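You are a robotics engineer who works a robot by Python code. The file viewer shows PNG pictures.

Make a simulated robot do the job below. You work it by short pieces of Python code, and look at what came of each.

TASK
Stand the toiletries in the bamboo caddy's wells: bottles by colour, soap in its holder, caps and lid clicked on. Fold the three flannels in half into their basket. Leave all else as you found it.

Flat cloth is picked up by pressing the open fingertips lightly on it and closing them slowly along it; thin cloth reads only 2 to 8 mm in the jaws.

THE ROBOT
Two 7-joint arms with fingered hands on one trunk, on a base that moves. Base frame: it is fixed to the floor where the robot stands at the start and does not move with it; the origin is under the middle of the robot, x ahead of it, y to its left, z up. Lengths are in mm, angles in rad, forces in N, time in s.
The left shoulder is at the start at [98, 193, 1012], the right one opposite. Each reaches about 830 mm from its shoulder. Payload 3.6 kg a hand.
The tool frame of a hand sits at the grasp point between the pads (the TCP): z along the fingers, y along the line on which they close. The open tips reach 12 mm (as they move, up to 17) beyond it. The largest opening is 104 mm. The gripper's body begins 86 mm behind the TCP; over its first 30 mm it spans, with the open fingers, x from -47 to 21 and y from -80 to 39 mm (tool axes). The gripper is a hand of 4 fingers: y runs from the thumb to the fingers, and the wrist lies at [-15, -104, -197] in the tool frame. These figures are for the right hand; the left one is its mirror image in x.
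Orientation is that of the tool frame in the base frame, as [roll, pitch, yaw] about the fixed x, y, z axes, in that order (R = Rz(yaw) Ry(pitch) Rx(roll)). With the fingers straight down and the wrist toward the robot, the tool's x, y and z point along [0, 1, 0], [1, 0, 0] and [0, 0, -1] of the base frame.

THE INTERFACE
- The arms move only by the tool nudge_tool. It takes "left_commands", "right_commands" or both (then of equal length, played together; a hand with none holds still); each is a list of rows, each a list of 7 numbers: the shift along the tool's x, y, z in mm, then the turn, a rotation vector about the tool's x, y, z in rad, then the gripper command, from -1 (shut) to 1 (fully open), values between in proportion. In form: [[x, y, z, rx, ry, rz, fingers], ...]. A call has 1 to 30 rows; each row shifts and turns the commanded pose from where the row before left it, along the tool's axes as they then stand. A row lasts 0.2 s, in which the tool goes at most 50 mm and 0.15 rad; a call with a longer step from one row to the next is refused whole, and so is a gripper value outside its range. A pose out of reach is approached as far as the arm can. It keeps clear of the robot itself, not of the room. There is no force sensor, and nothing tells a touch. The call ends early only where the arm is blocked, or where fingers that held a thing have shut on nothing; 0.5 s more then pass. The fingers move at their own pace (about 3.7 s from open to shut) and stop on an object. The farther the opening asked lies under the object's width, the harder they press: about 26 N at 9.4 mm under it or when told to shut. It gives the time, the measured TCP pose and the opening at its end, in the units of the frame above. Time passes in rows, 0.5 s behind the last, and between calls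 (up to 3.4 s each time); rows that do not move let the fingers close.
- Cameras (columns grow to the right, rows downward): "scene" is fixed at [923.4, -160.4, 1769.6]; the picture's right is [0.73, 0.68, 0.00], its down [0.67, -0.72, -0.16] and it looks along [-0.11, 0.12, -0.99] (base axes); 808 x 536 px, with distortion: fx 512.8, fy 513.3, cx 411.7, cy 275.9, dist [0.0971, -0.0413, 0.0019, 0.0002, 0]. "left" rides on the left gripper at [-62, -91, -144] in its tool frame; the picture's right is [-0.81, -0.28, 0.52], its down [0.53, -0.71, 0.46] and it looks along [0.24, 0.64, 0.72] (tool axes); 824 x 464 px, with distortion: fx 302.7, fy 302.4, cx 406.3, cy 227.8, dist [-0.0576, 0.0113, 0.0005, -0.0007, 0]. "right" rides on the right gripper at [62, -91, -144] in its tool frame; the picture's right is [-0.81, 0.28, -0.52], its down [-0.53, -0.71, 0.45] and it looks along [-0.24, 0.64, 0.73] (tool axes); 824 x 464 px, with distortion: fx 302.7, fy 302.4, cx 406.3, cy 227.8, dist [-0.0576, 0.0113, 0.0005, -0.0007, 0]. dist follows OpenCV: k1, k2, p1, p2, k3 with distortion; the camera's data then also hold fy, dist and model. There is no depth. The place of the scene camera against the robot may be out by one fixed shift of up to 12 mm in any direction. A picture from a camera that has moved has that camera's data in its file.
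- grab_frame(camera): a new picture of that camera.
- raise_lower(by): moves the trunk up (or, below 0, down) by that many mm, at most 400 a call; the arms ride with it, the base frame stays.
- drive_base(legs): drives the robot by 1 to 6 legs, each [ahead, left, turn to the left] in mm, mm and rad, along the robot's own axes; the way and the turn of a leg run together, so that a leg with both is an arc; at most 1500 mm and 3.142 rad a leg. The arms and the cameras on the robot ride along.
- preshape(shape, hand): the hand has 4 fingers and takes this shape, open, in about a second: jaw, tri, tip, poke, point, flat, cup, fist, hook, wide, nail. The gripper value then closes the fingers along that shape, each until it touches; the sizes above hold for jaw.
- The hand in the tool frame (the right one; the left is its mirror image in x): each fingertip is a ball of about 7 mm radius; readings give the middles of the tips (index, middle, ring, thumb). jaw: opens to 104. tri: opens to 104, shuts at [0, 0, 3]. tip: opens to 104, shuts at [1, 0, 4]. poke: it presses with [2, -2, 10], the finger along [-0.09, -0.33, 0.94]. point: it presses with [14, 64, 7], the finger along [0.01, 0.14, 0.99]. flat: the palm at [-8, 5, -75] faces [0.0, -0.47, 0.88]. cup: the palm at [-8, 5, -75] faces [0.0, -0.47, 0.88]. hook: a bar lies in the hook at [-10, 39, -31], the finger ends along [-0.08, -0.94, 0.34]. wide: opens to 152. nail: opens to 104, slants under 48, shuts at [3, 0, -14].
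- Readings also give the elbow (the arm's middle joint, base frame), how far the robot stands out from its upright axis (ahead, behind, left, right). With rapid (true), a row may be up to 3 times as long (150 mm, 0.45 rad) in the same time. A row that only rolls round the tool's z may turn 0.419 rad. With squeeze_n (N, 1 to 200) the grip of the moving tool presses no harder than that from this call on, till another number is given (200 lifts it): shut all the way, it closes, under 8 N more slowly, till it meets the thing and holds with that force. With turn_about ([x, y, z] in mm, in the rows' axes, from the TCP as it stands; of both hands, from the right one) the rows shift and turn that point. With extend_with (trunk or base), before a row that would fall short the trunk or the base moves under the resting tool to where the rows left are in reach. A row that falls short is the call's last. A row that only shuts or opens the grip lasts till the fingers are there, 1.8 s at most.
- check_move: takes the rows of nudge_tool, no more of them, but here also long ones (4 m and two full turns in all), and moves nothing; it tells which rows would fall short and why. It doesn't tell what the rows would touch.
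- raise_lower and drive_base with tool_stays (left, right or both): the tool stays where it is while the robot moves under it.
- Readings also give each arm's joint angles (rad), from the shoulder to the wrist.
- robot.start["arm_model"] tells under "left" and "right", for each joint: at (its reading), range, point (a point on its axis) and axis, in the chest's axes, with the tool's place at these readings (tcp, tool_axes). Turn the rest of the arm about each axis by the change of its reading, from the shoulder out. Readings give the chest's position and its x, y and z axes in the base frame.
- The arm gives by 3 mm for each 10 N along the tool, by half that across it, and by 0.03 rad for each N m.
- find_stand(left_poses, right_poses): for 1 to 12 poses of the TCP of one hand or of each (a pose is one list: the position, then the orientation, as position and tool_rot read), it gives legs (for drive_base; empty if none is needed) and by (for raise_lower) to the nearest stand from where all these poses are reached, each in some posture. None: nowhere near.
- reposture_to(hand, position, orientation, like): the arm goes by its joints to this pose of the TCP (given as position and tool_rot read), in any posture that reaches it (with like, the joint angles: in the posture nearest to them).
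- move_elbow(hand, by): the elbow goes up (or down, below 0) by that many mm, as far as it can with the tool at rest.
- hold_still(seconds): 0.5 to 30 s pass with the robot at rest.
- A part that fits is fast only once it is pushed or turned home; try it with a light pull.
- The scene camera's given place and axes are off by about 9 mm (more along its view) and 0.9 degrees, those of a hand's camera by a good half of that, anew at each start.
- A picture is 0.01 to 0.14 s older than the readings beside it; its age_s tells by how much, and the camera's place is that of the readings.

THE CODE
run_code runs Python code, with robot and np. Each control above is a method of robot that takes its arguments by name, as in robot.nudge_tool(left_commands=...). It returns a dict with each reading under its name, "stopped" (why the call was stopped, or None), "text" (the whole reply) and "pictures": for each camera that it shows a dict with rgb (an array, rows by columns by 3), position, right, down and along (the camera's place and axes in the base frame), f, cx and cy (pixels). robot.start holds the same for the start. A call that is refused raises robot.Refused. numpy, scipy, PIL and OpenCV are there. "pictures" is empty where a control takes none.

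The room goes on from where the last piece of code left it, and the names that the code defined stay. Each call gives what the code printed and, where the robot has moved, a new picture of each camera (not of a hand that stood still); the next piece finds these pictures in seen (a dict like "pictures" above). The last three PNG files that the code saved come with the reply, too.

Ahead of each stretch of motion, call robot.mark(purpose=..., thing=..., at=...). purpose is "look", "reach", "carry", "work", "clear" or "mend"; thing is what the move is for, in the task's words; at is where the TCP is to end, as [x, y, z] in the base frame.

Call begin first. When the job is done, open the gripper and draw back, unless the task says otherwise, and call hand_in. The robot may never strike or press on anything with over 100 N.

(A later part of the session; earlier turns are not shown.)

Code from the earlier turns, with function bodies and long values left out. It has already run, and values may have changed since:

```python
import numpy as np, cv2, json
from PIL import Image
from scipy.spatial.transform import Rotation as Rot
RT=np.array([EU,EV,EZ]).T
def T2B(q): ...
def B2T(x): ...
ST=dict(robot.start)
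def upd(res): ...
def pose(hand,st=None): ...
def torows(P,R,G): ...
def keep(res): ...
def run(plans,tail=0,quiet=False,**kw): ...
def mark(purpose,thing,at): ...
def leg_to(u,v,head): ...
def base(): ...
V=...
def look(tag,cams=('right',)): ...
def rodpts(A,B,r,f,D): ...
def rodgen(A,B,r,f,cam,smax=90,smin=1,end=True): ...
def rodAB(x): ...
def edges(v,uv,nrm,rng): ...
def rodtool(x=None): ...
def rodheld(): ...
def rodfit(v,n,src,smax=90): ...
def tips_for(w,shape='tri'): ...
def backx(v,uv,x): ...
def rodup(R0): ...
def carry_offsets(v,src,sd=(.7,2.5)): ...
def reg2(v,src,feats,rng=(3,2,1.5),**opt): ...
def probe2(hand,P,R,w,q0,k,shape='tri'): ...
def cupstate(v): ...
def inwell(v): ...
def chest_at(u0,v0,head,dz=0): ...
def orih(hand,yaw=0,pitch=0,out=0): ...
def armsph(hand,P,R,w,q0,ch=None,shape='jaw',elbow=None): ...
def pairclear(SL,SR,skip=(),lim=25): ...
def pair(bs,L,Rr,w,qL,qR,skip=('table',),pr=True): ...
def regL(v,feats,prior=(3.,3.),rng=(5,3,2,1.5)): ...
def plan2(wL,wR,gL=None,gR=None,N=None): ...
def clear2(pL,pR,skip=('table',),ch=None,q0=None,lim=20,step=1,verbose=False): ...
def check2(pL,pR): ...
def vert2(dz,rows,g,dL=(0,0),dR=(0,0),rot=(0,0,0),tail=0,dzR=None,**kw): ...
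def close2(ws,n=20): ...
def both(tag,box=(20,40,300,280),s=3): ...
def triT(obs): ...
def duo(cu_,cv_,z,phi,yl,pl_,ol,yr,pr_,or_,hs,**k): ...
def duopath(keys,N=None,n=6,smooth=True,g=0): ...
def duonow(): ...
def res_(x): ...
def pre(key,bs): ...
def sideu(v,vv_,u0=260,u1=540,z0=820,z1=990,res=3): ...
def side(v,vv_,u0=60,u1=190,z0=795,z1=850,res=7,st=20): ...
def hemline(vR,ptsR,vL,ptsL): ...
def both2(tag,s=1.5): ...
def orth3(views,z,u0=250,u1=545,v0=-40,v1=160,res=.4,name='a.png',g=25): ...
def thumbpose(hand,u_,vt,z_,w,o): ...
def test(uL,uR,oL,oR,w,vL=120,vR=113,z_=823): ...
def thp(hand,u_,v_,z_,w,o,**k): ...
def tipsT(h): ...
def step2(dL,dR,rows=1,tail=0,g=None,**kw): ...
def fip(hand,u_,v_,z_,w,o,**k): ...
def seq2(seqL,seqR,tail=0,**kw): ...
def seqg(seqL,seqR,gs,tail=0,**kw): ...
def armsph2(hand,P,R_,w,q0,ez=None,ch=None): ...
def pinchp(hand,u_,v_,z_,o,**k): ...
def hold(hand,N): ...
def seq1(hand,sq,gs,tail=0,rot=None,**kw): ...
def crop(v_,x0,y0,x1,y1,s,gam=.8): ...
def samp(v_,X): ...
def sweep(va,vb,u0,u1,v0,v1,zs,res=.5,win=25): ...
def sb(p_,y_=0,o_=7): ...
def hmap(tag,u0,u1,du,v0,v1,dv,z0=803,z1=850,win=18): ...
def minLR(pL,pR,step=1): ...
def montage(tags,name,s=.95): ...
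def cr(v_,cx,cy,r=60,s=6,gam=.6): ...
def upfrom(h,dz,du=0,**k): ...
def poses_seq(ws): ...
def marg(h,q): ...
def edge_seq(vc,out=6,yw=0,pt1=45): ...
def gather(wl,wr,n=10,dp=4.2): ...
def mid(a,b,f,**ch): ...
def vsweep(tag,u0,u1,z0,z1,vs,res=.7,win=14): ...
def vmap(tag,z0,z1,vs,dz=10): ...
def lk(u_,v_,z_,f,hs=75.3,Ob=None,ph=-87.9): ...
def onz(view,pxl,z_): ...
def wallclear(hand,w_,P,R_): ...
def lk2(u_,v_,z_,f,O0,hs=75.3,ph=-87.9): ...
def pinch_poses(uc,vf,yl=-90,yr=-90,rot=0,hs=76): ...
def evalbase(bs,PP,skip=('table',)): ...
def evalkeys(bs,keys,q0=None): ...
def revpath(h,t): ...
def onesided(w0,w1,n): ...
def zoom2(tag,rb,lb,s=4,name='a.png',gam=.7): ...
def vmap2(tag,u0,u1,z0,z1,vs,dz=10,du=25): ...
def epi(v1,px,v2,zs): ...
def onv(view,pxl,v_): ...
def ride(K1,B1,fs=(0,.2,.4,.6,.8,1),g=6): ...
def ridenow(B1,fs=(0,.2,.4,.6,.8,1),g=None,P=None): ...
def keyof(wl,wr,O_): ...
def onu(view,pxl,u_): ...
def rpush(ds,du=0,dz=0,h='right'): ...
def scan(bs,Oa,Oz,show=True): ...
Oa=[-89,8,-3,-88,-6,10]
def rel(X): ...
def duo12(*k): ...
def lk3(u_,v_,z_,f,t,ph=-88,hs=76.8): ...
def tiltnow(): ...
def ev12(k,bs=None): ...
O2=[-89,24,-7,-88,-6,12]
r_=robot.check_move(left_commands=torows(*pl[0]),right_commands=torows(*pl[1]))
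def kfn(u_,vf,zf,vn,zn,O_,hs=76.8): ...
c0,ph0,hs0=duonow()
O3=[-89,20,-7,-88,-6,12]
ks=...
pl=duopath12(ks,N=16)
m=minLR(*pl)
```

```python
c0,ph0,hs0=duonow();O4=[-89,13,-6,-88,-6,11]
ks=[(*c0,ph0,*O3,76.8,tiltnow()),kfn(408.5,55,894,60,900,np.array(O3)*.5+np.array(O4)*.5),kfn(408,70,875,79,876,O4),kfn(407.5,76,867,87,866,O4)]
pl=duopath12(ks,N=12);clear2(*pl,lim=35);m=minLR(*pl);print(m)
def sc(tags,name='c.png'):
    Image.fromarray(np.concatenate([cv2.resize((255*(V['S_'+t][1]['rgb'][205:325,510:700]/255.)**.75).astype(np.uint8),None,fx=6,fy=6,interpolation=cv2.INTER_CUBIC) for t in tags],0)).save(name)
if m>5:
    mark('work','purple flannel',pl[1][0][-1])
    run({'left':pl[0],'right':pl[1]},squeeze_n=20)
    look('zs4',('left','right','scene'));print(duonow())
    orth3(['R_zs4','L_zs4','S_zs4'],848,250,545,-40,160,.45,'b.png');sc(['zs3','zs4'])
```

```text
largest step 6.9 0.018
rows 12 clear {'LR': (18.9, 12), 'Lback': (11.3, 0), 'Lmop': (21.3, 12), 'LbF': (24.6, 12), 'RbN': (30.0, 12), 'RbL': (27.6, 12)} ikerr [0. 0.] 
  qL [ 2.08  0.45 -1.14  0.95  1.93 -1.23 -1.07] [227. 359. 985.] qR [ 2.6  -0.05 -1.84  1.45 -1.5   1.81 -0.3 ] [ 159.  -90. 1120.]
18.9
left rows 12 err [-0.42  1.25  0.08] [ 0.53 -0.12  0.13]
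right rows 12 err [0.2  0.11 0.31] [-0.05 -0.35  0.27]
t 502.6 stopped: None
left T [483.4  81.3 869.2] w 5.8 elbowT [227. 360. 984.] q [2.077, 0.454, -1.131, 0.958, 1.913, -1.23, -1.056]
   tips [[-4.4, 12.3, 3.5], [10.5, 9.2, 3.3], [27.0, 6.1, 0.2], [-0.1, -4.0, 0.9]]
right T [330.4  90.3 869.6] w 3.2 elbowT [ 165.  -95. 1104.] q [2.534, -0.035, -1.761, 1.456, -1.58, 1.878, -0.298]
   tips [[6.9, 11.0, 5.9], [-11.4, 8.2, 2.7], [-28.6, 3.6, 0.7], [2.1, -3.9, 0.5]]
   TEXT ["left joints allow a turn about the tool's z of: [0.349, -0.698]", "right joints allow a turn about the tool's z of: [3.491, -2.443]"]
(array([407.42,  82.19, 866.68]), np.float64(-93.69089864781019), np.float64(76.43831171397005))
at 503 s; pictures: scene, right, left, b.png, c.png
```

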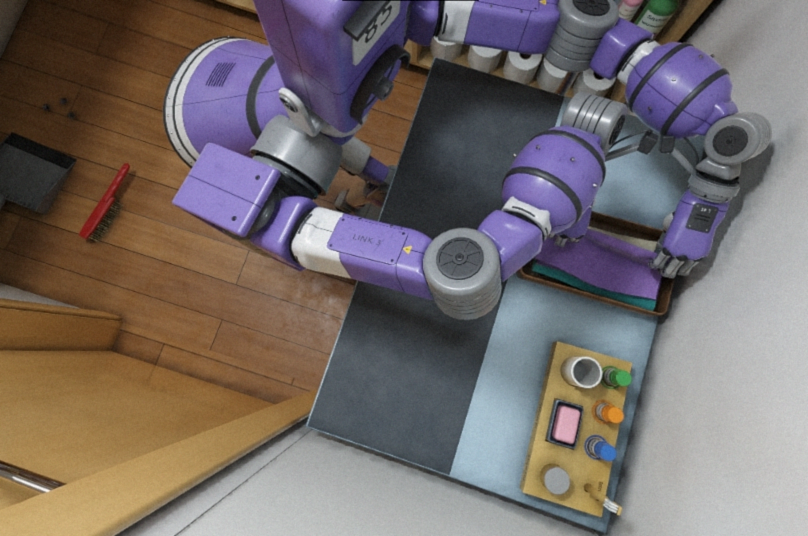

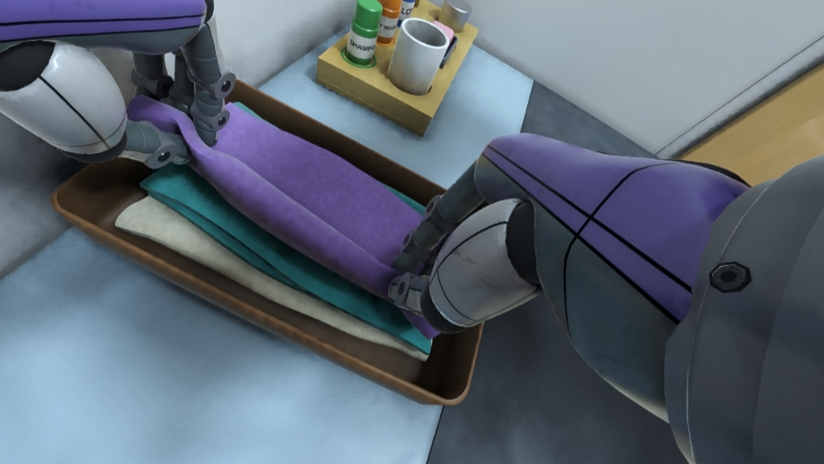

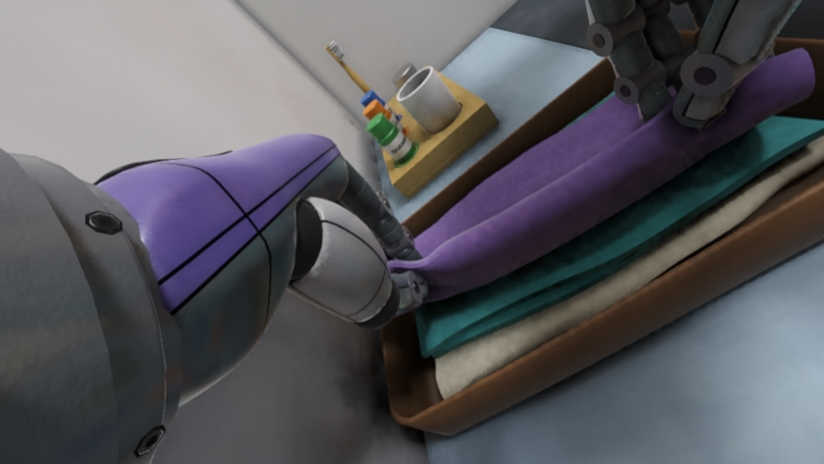

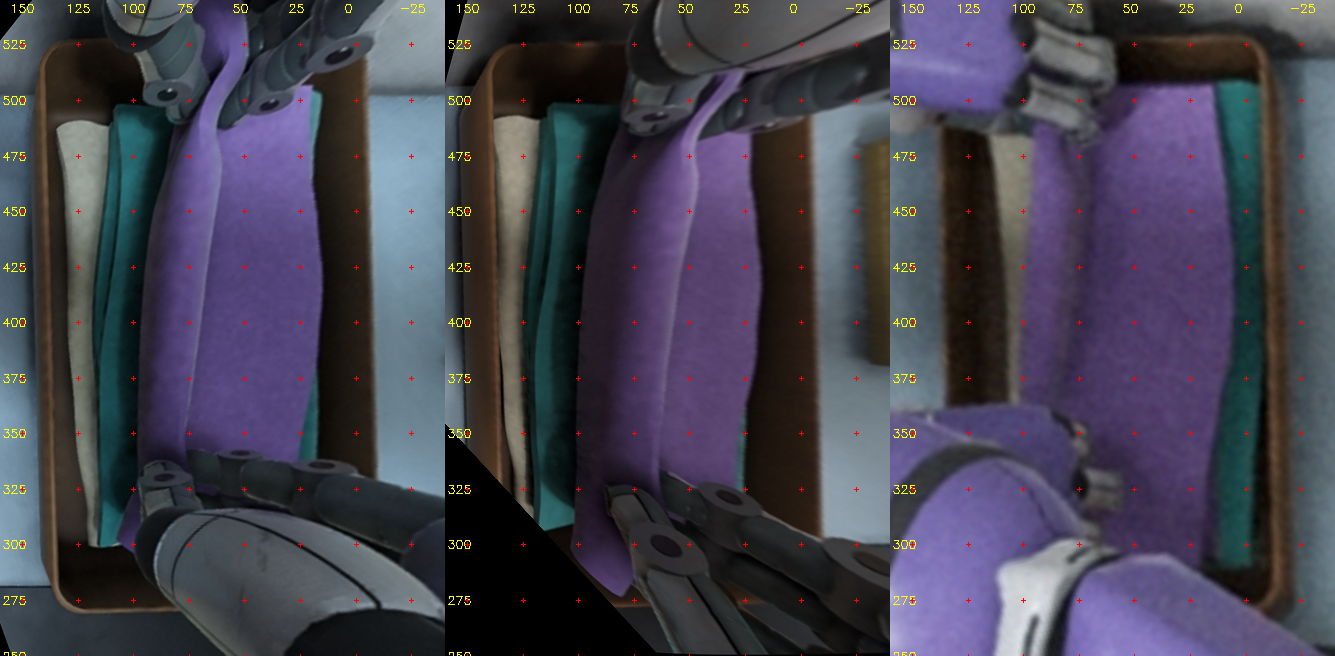

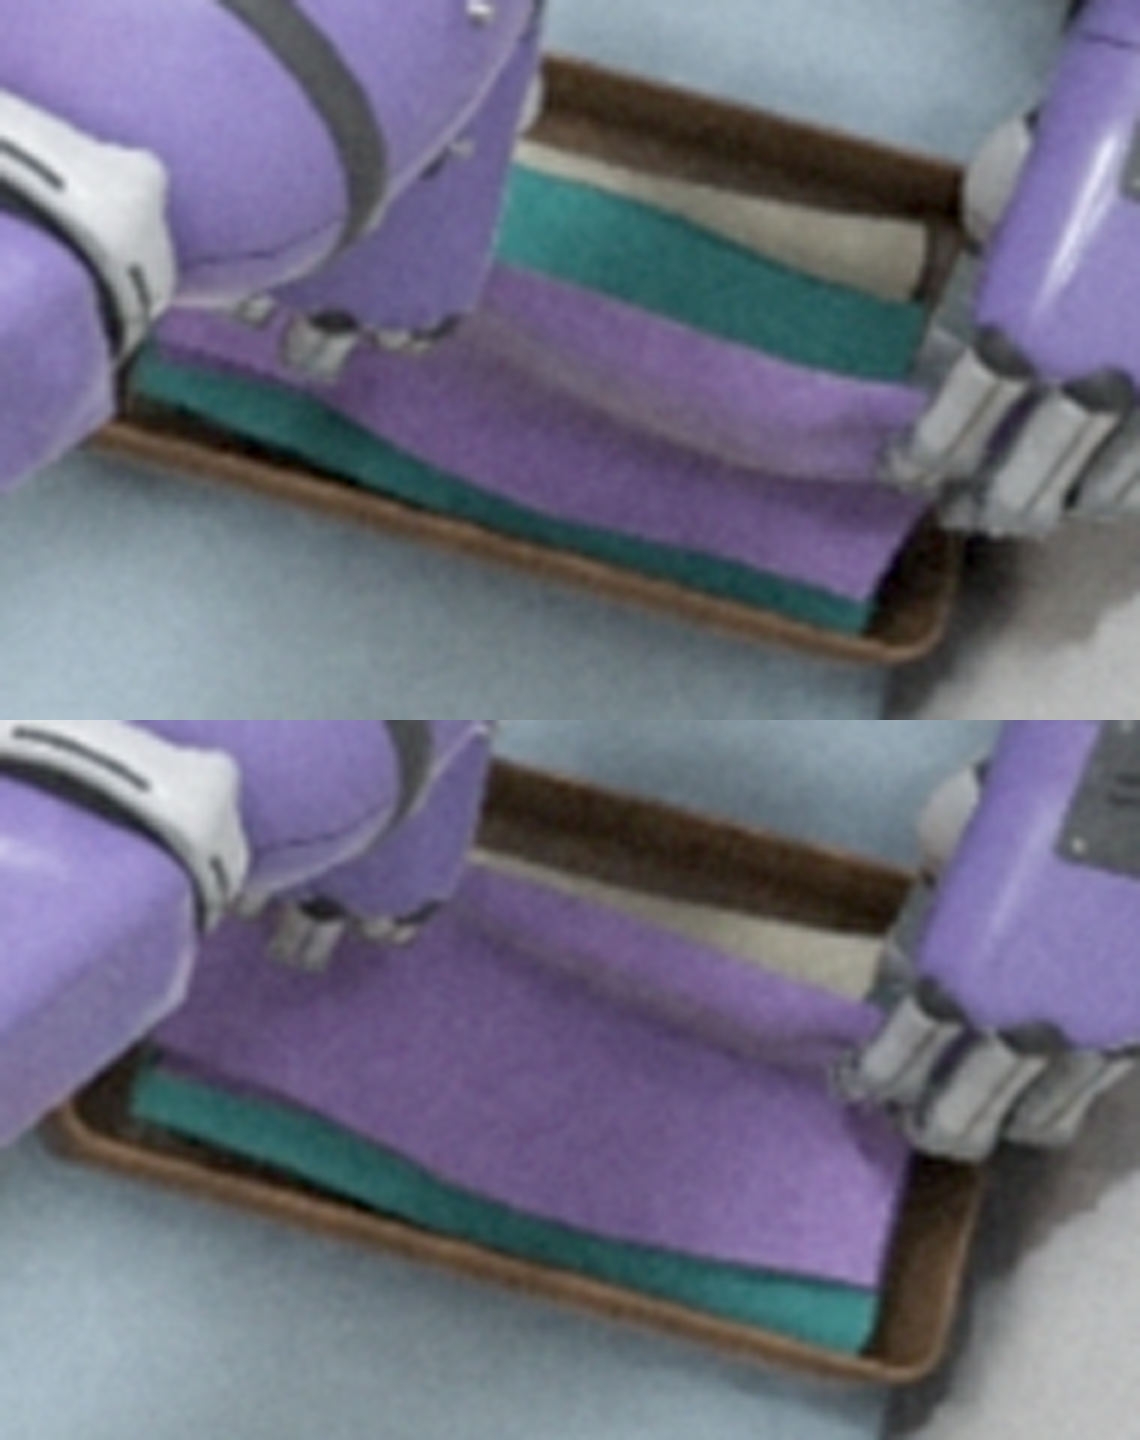

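```python
c0,ph0,hs0=duonow();O5=[-89,9,-6,-88,-7,11];O6=[-89,4,-6,-88,-9,11]
ks=[(*c0,ph0,*O4,76.8,tiltnow()),kfn(407,79,862,89,860,np.array(O4)*.5+np.array(O5)*.5),kfn(407,80,858,90,855,O5)]
plA=duopath12(ks,N=4);clear2(*plA,lim=35)
ks=[kfn(407,80,858,90,855,O5),kfn(407,85,860,93,858,O5),kfn(407,93,872,98,872,np.array(O6)*.5+np.array(O5)*.5),kfn(406,96,892,99,892,O6),kfn(402,92,925,95,925,O6)]
for k,g in zip(ks,(6,22,26,26,26)):
    a,b_=duo12(*k);a['g']=b_['g']=g;r_=evalbase((*base()[0],base()[1]),[(a,b_)]);print(np.round(k[:3]),r_[:3])
```

```text
largest step 3.4 0.022
rows 4 clear {'LR': (11.0, 4), 'Lback': (14.3, 2), 'Lmop': (20.8, 0), 'RbN': (25.6, 4), 'LbF': (16.1, 4), 'RbL': (19.0, 4), 'LbL': (33.3, 4)} ikerr [0. 0.] 
  qL [ 2.09  0.44 -1.17  0.95  1.88 -1.24 -1.03] [228. 356. 988.] qR [ 2.51 -0.03 -1.76  1.46 -1.59  1.86 -0.28] [ 167.  -96. 1098.]
[407.  85. 856.] (np.float64(0.0), 0.21, {'LR': 11.4, 'Lback': 14.8, 'Lmop': 21.1, 'RbN': 25.6, 'LbF': 16.1, 'LbL': 33.3, 'RbL': 19.0, 'door': 227.0})
[407.  89. 859.] (np.float64(0.0), 0.21, {'LR': 12.8, 'Lback': 14.7, 'Lmop': 18.5, 'RbN': 26.3, 'LbF': 19.0, 'LbL': 21.4, 'RbL': 12.9, 'door': 230.0})
[407.  96. 872.] (np.float64(0.0), 0.2, {'LR': 11.0, 'Lback': 15.1, 'Lmop': 18.8, 'RbN': 32.3, 'LbF': 29.6, 'LbL': 22.0, 'RbL': 23.4, 'door': 231.0})
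[406.  98. 892.] (np.float64(0.0), 0.18, {'LR': 8.6, 'Lback': 16.5, 'Lmop': 22.9, 'RbN': 45.5, 'LbF': 48.4, 'LbL': 39.9, 'RbL': 43.4, 'door': 227.0})
[402.  94. 925.] (np.float64(0.0), 0.14, {'LR': 9.5, 'Lback': 20.5, 'Lmop': 27.4, 'door': 224.0})
at 503 s; pictures: none, as the robot has not moved
```

```python
mark('work','purple flannel',plA[1][0][-1])
res=run({'left':plA[0],'right':plA[1]},squeeze_n=20,quiet=True)
if not res['stopped']:
    ws=[duo12(*k) for k in ks]
    wL=[dict(w[0],g=g) for w,g in zip(ws[1:],(22,26,26,26))];wR=[dict(w[1],g=g) for w,g in zip(ws[1:],(22,26,26,26))]
    def lin(wps,h,ns):
        p_,R_=pose(h);P=[p_];Rs=[R_];G=[4.]
        for w,n in zip(wps,ns):
            p0_,R0_,g0=P[-1],Rs[-1],G[-1];dr=Rot.from_matrix(w['R']@R0_.T).as_rotvec()
            for i in range(1,n+1):
                f=i/n;P.append(p0_+(w['p']-p0_)*f);Rs.append(Rot.from_rotvec(dr*f).as_matrix()@R0_);G.append(g0+(w['g']-g0)*f)
        return np.array(P),np.array(Rs),np.array(G)
    plB=lin(wL,'left',(4,3,2,3)),lin(wR,'right',(4,3,2,3));m=minLR(*plB);print(m)
    if m>4:
        mark('clear','purple flannel',plB[1][0][-1])
        run({'left':plB[0],'right':plB[1]},squeeze_n=200)
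    look('zs5',('left','right','scene'))
    orth3(['R_zs5','L_zs5','S_zs5'],850,250,545,-40,160,.45,'b.png');zoom2('zs5',(30,100,460,440),(370,80,824,440),2.3)
```

```text
8.5
left rows 12 err [-1.52 -0.47  0.17] [ 0.18 -0.07 -0.42]
right rows 12 err [-1.11 -0.73  0.95] [0.25 0.07 0.21]
t 506.6 stopped: None
left T [476.9  95.2 927.9] w 25.5 elbowT [ 230.  348. 1033.] q [2.253, 0.421, -1.199, 0.918, 1.866, -1.382, -0.946]
   tips [[-6.4, 19.7, 4.1], [9.9, 19.9, 4.0], [28.5, 20.0, 0.3], [-0.1, -20.2, 3.0]]
right T [323.3  97.2 929.4] w 25.7 elbowT [ 152.  -99. 1138.] q [2.644, -0.014, -1.689, 1.433, -1.477, 1.908, -0.353]
   tips [[6.7, 20.5, 4.0], [-11.6, 20.1, 4.1], [-28.2, 19.2, -0.5], [-0.1, -21.2, 3.3]]
   TEXT ["left joints allow a turn about the tool's z of: [0.349, -0.698]", "right joints allow a turn about the tool's z of: [3.665, -2.443]"]
at 507 s; pictures: scene, right, left, b.png, a.png
```

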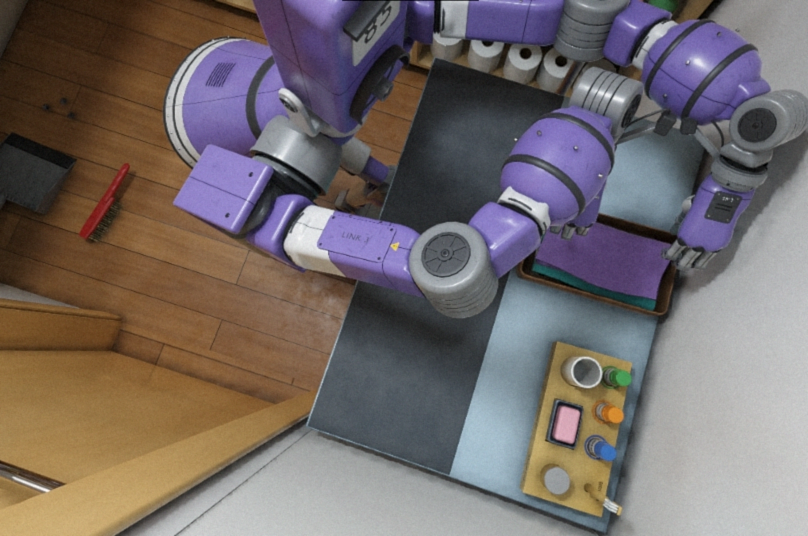

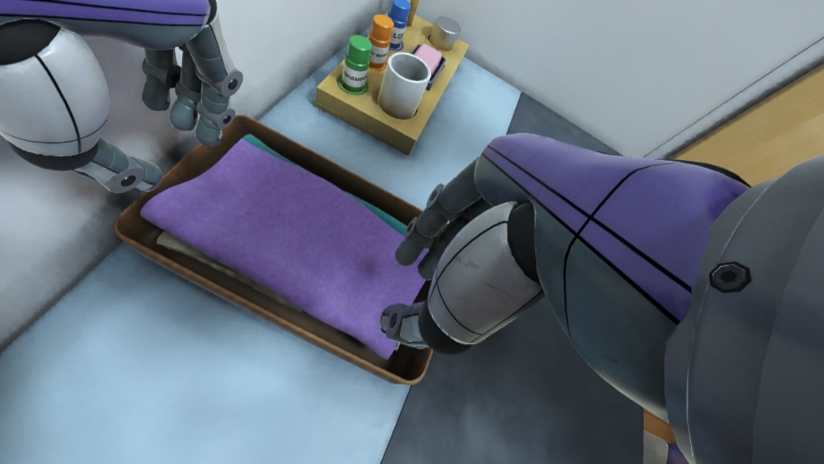

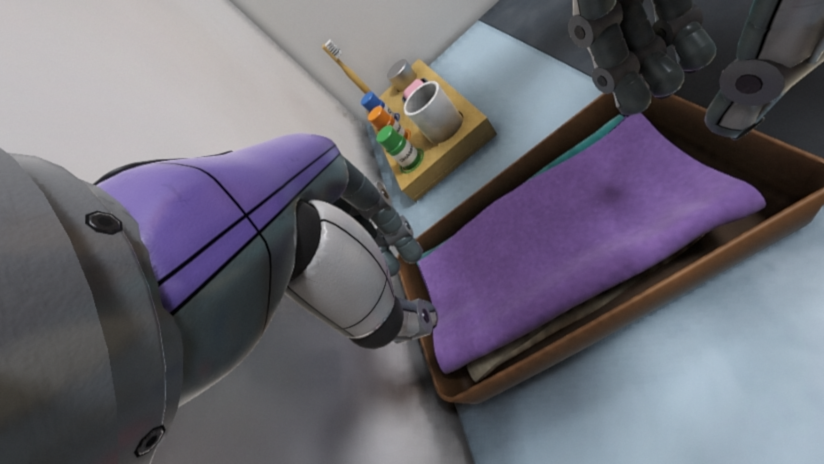

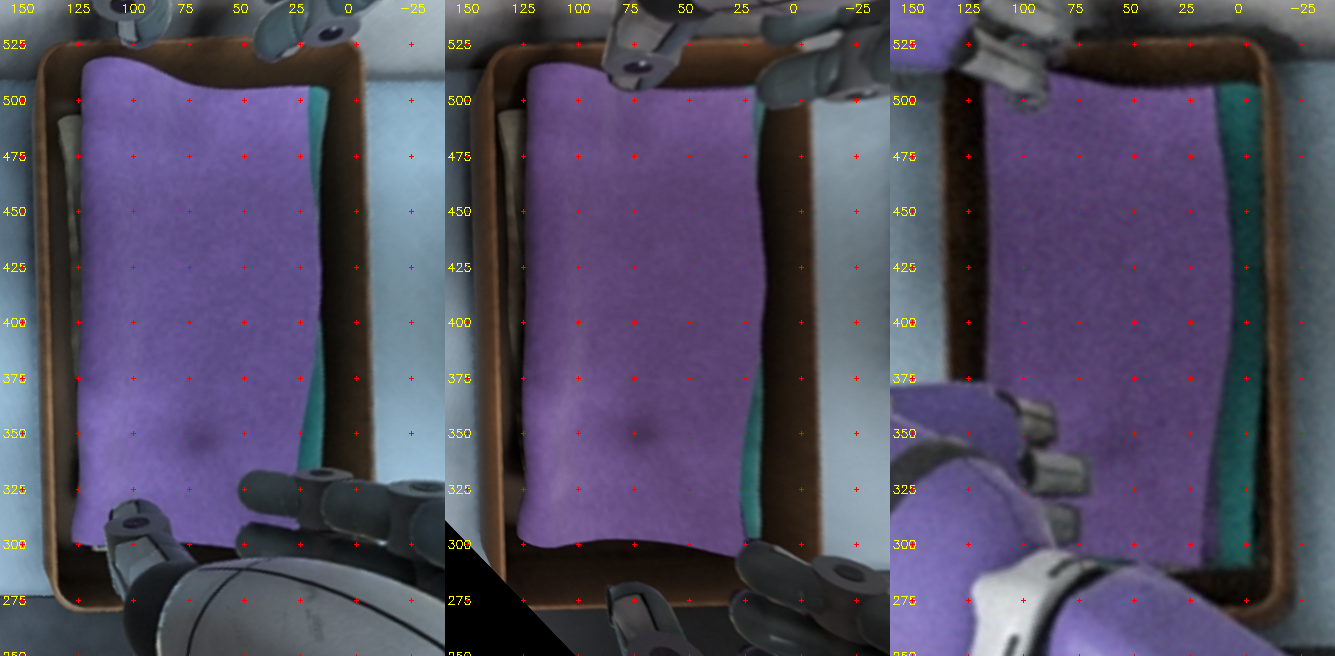

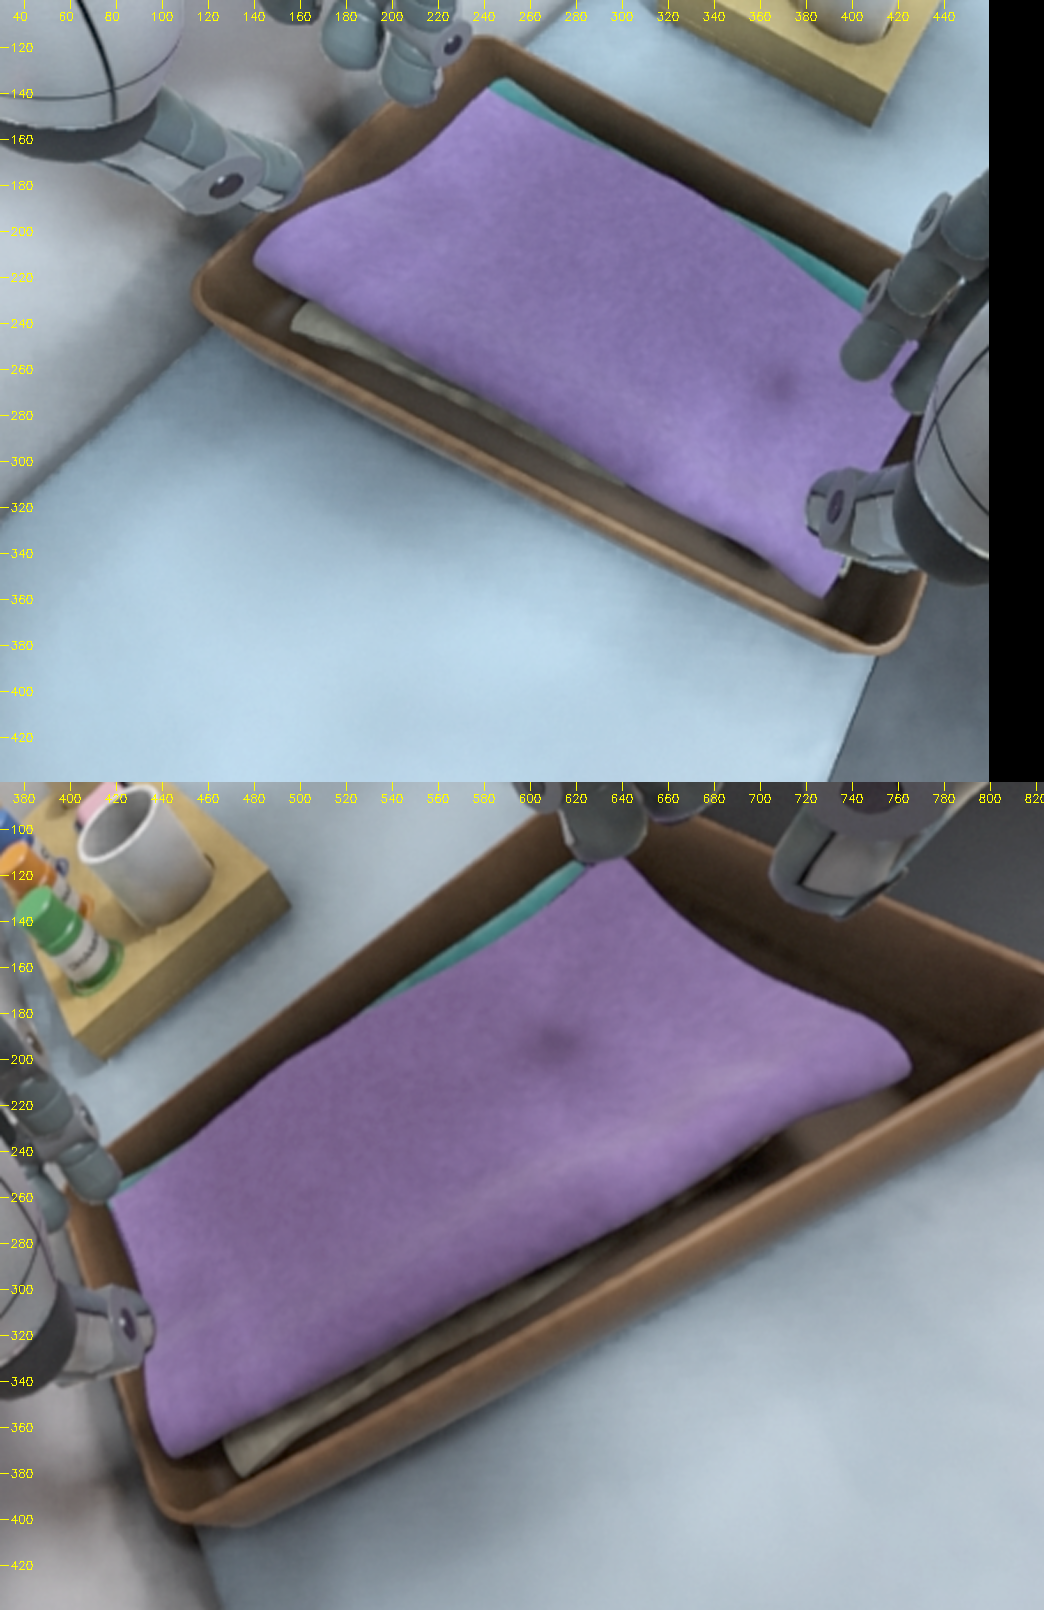

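```python
pL_,RL_=pose('left');pR_,RR_=pose('right')
wL=[dict(p=pL_+RT@np.array([-6,-12,35.]),R=RL_,g=104)];wR=[dict(p=pR_+RT@np.array([-30,-12,35.]),R=RR_,g=104)]
pl=plan2(wL,wR);clear2(*pl,lim=40);m=minLR(*pl);print(m,len(pl[0][0]))
BE=(-470,150,-8.5)
ws=ridenow(BE,fs=np.linspace(0,1,6),g=104,P=[(pl[0][0][-1],pl[0][1][-1]),(pl[1][0][-1],pl[1][1][-1])]);print(leg_to(*BE))
```

```text
rows 3 clear {'LR': (10.5, 0), 'Lback': (21.4, 0), 'Lmop': (29.4, 0)} ikerr [0. 0.] 
  qL [ 2.32  0.38 -1.19  0.89  1.87 -1.42 -0.91] [ 230.  337. 1053.] qR [ 2.71  0.05 -1.63  1.55 -1.4   1.97 -0.3 ] [ 140. -119. 1160.]
14.7 4
[-201.  119.   -8.] [[471.0, 83.0, 963.0], [293.0, 85.0, 964.0]] (np.float64(0.0), 0.09, {'LR': 25.7, 'Lback': 27.4, 'Lmop': 38.2, 'door': 202.0}, (array([ 228.,  340., 1061.]), array([ 134., -117., 1170.])))
[-255.  125.   -8.] [[417.0, 89.0, 963.0], [240.0, 91.0, 964.0]] (np.float64(0.0), 0.09, {'LR': 25.7, 'door': 208.0}, (array([ 175.,  346., 1061.]), array([  81., -111., 1170.])))
[-309.  131.   -8.] [[363.0, 95.0, 963.0], [186.0, 97.0, 964.0]] (np.float64(0.0), 0.09, {'LR': 25.7, 'door': 214.0}, (array([ 121.,  352., 1061.]), array([  27., -105., 1170.])))
[-363.  138.   -8.] [[310.0, 101.0, 963.0], [132.0, 104.0, 964.0]] (np.float64(0.0), 0.09, {'LR': 25.7, 'door': 221.0}, (array([  67.,  358., 1061.]), array([ -27.,  -98., 1170.])))
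[-416.  144.   -8.] [[256.0, 107.0, 963.0], [78.0, 110.0, 964.0]] (np.float64(0.0), 0.09, {'LR': 25.7, 'door': 227.0}, (array([  14.,  364., 1061.]), array([ -81.,  -92., 1170.])))
[-470.  150.   -8.] [[202.0, 114.0, 963.0], [25.0, 116.0, 964.0]] (np.float64(0.0), 0.09, {'LR': 25.7, 'door': 233.0}, (array([ -40.,  370., 1061.]), array([-134.,  -86., 1170.])))
[-270.31188982707545, -8.80085170776247, -0.001143436936400899]
at 507 s; pictures: none, as the robot has not moved
```

```python
BE=(-420,144,-8.5)
pl=plan2(wL,wR,N=7)
mark('clear','purple flannel',T2B([75,110,964]))
res=run({'left':pl[0],'right':pl[1]},squeeze_n=200,quiet=True)
if not res['stopped']:
    res=upd(robot.drive_base(legs=[leg_to(*BE)]));keep(res);print(res['stopped'],base(),ST['left_grip_width'],ST['right_grip_width'])
look('zs6',('left','right','scene'))
Image.fromarray(cv2.resize((255*(V['S_zs6'][1]['rgb'][185:536,490:720]/255.)**.8).astype(np.uint8),None,fx=4,fy=4,interpolation=cv2.INTER_CUBIC)).save('a.png')
s0=robot.start['pictures']['scene']['rgb']
Image.fromarray(cv2.resize(np.concatenate([s0,V['S_zs6'][1]['rgb']],0),None,fx=1.35,fy=1.35,interpolation=cv2.INTER_CUBIC)).save('b.png')
```

```text
None (array([-424.6,  138.7]), np.float64(-8.26)) 96.6 95.9
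at 512 s; pictures: scene, right, left, a.png, b.png
```

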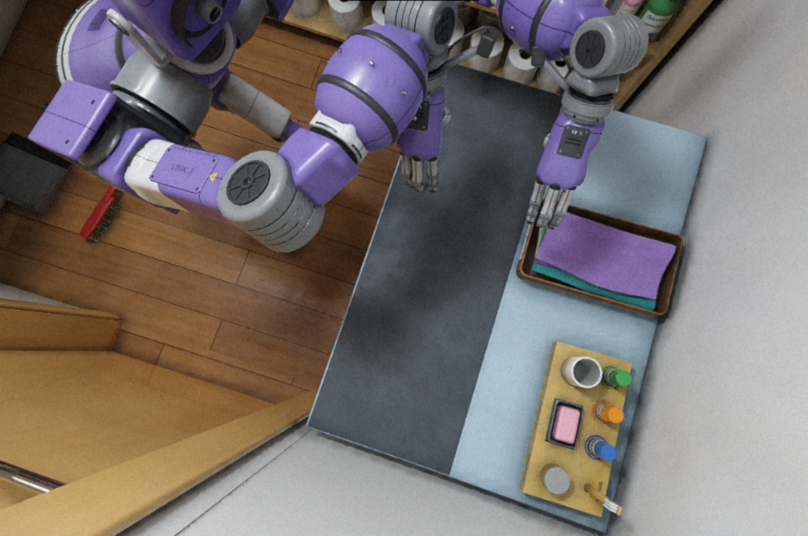

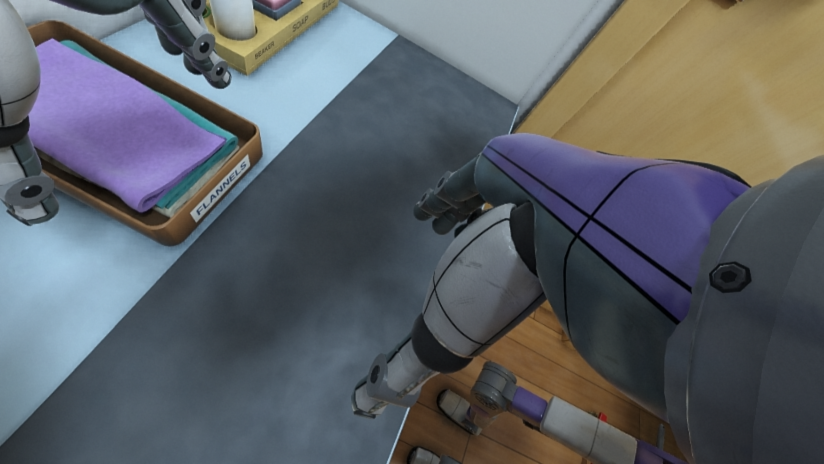

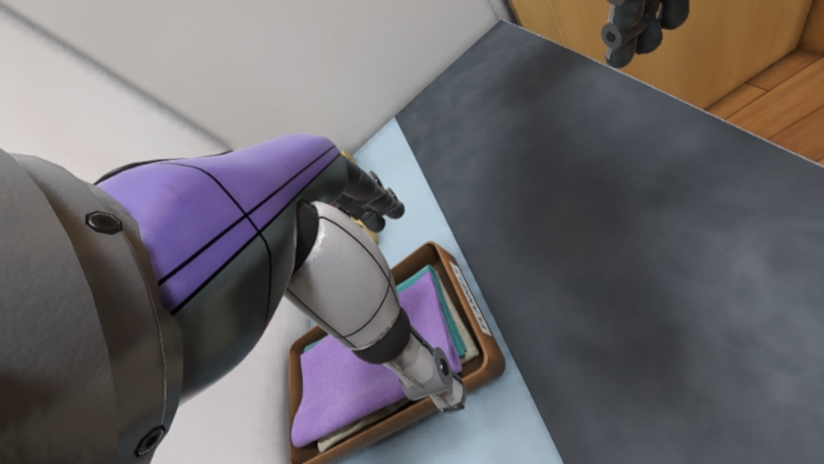

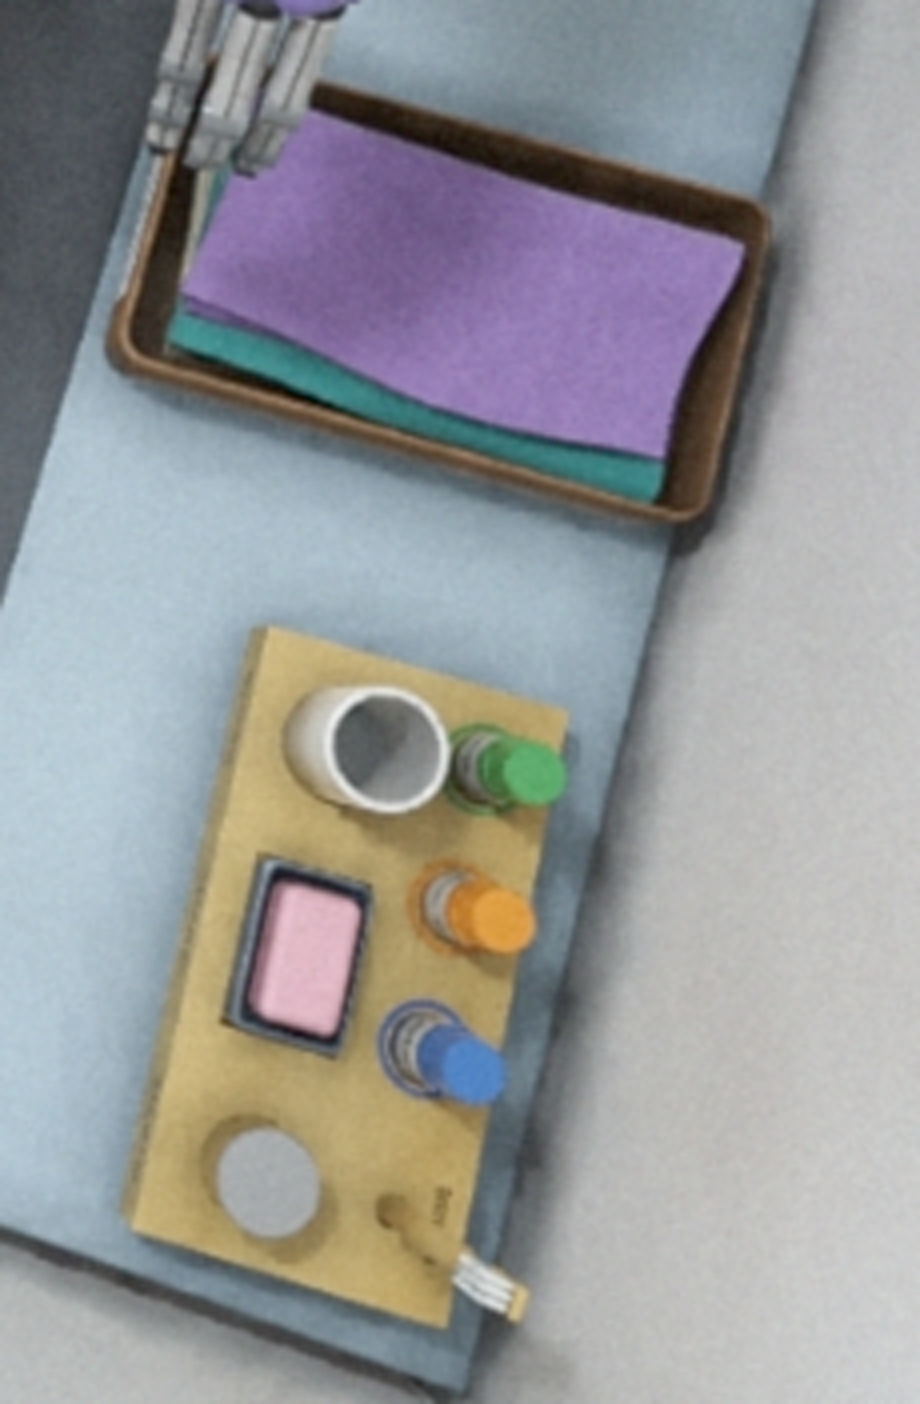

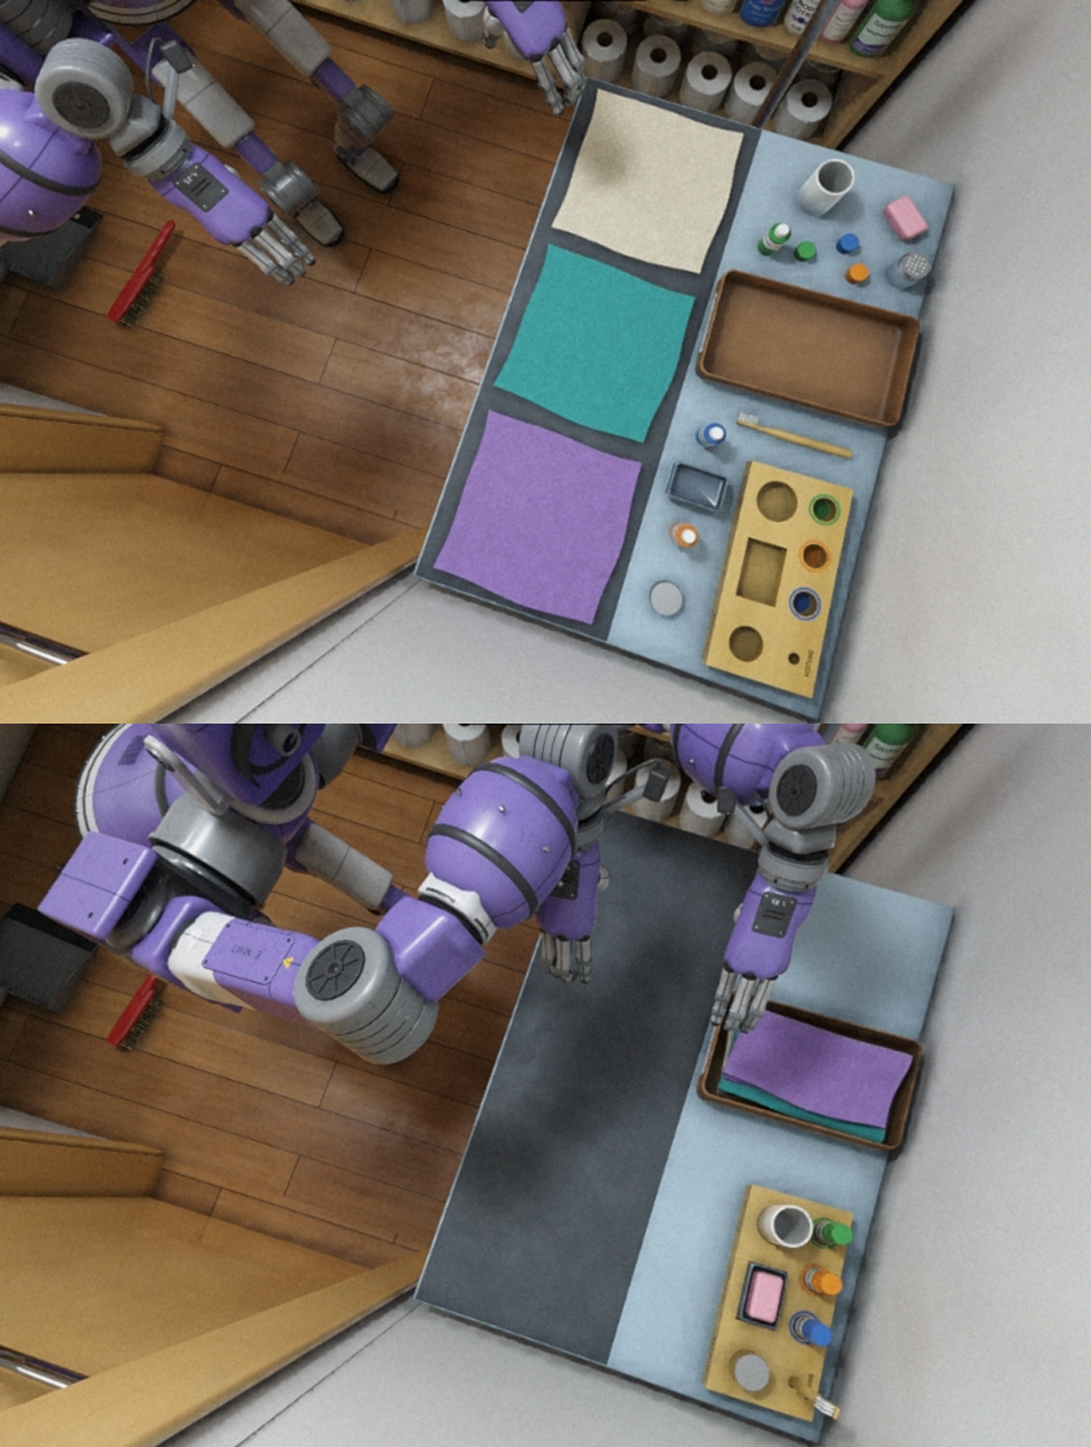

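```python
look('zs7',('left','right','scene'))
a_=cv2.resize((255*(V['R_zs7'][1]['rgb'][100:250,90:280]/255.)**.7).astype(np.uint8),None,fx=6,fy=6,interpolation=cv2.INTER_CUBIC)
b_=cv2.resize((255*(V['L_zs7'][1]['rgb'][235:385,340:530]/255.)**.7).astype(np.uint8),None,fx=6,fy=6,interpolation=cv2.INTER_CUBIC)
Image.fromarray(a_).save('a.png');Image.fromarray(b_).save('b.png')
print(tipsT('left').tolist(),tipsT('right').tolist())
```

```text
[[246.2, 49.4, 963.8], [264.0, 49.0, 964.6], [280.2, 49.1, 970.2], [252.2, 168.3, 958.2]] [[84.0, 53.5, 952.6], [68.2, 52.3, 948.7], [50.1, 51.5, 949.1], [70.1, 170.0, 972.3]]
at 514 s; pictures: a.png, b.png
```

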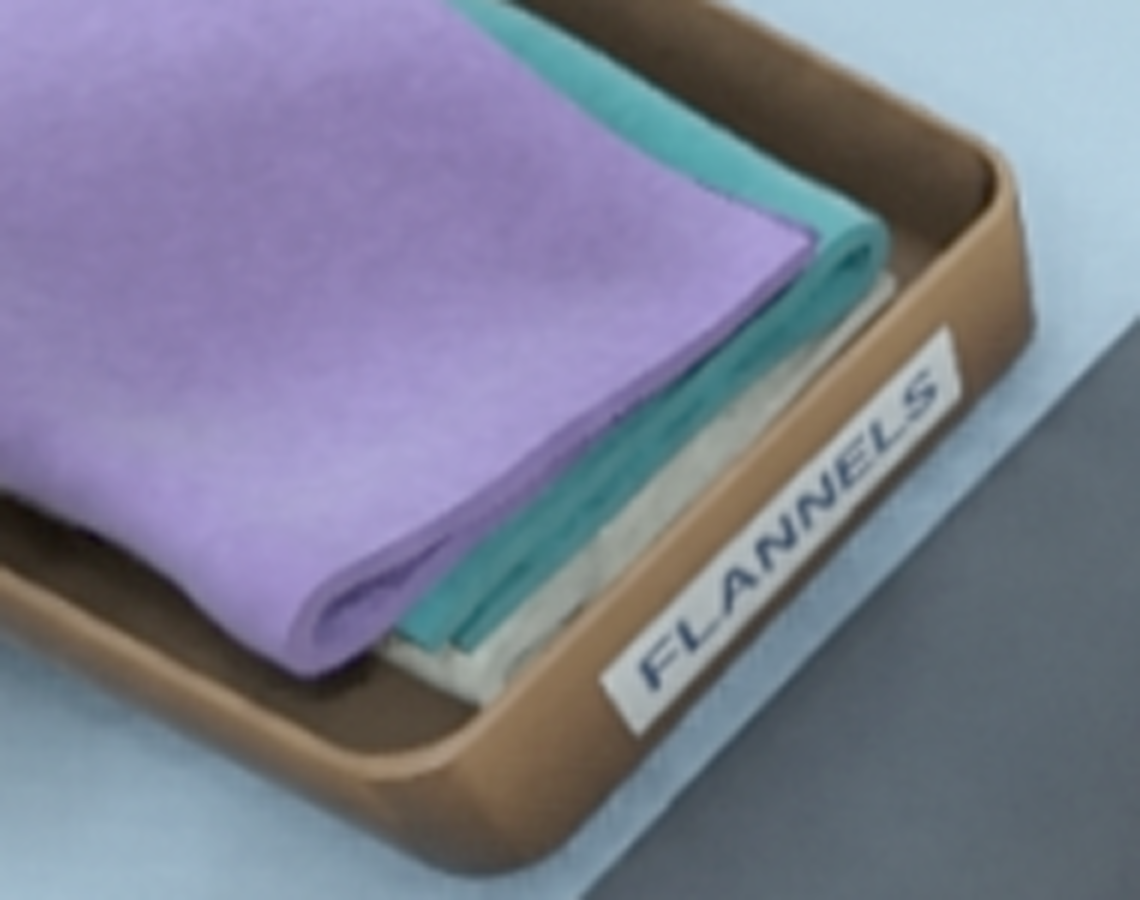

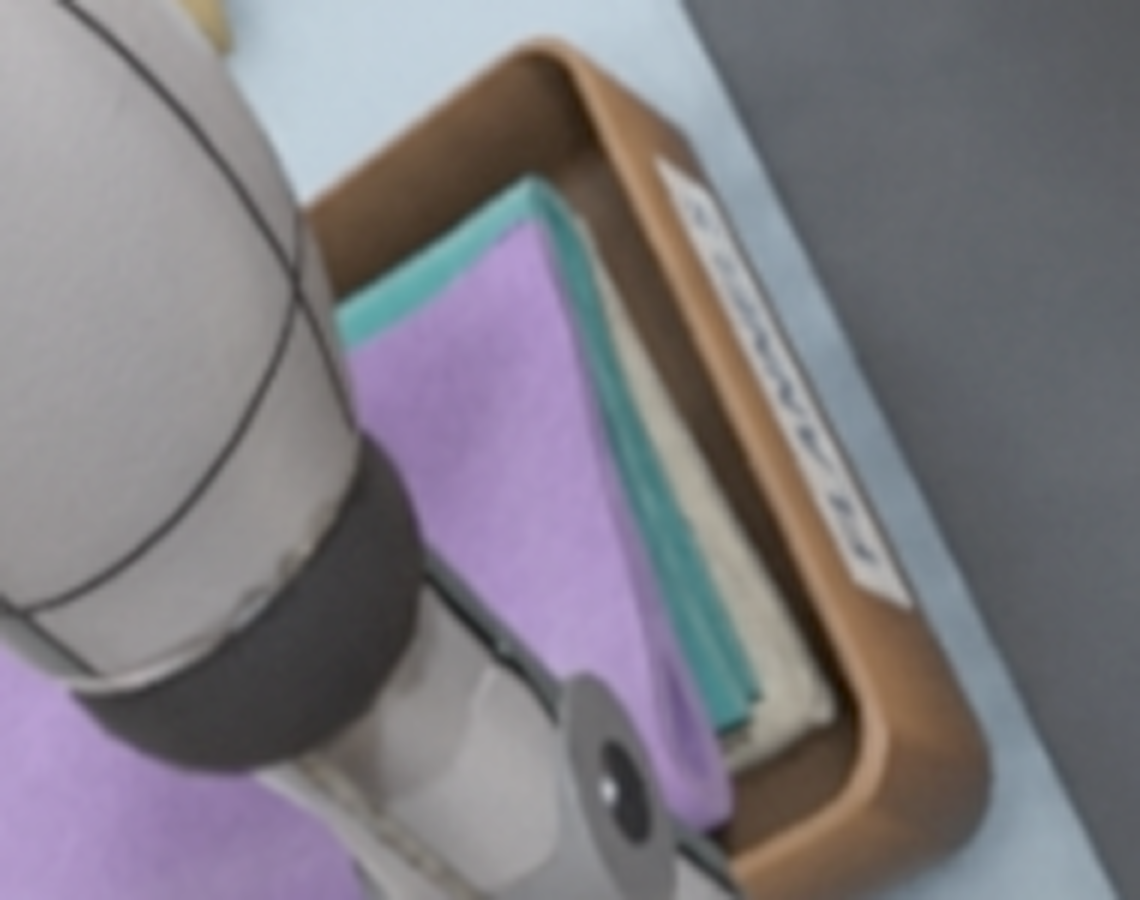

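Request:
hand_in()

```text
Handed in.
```

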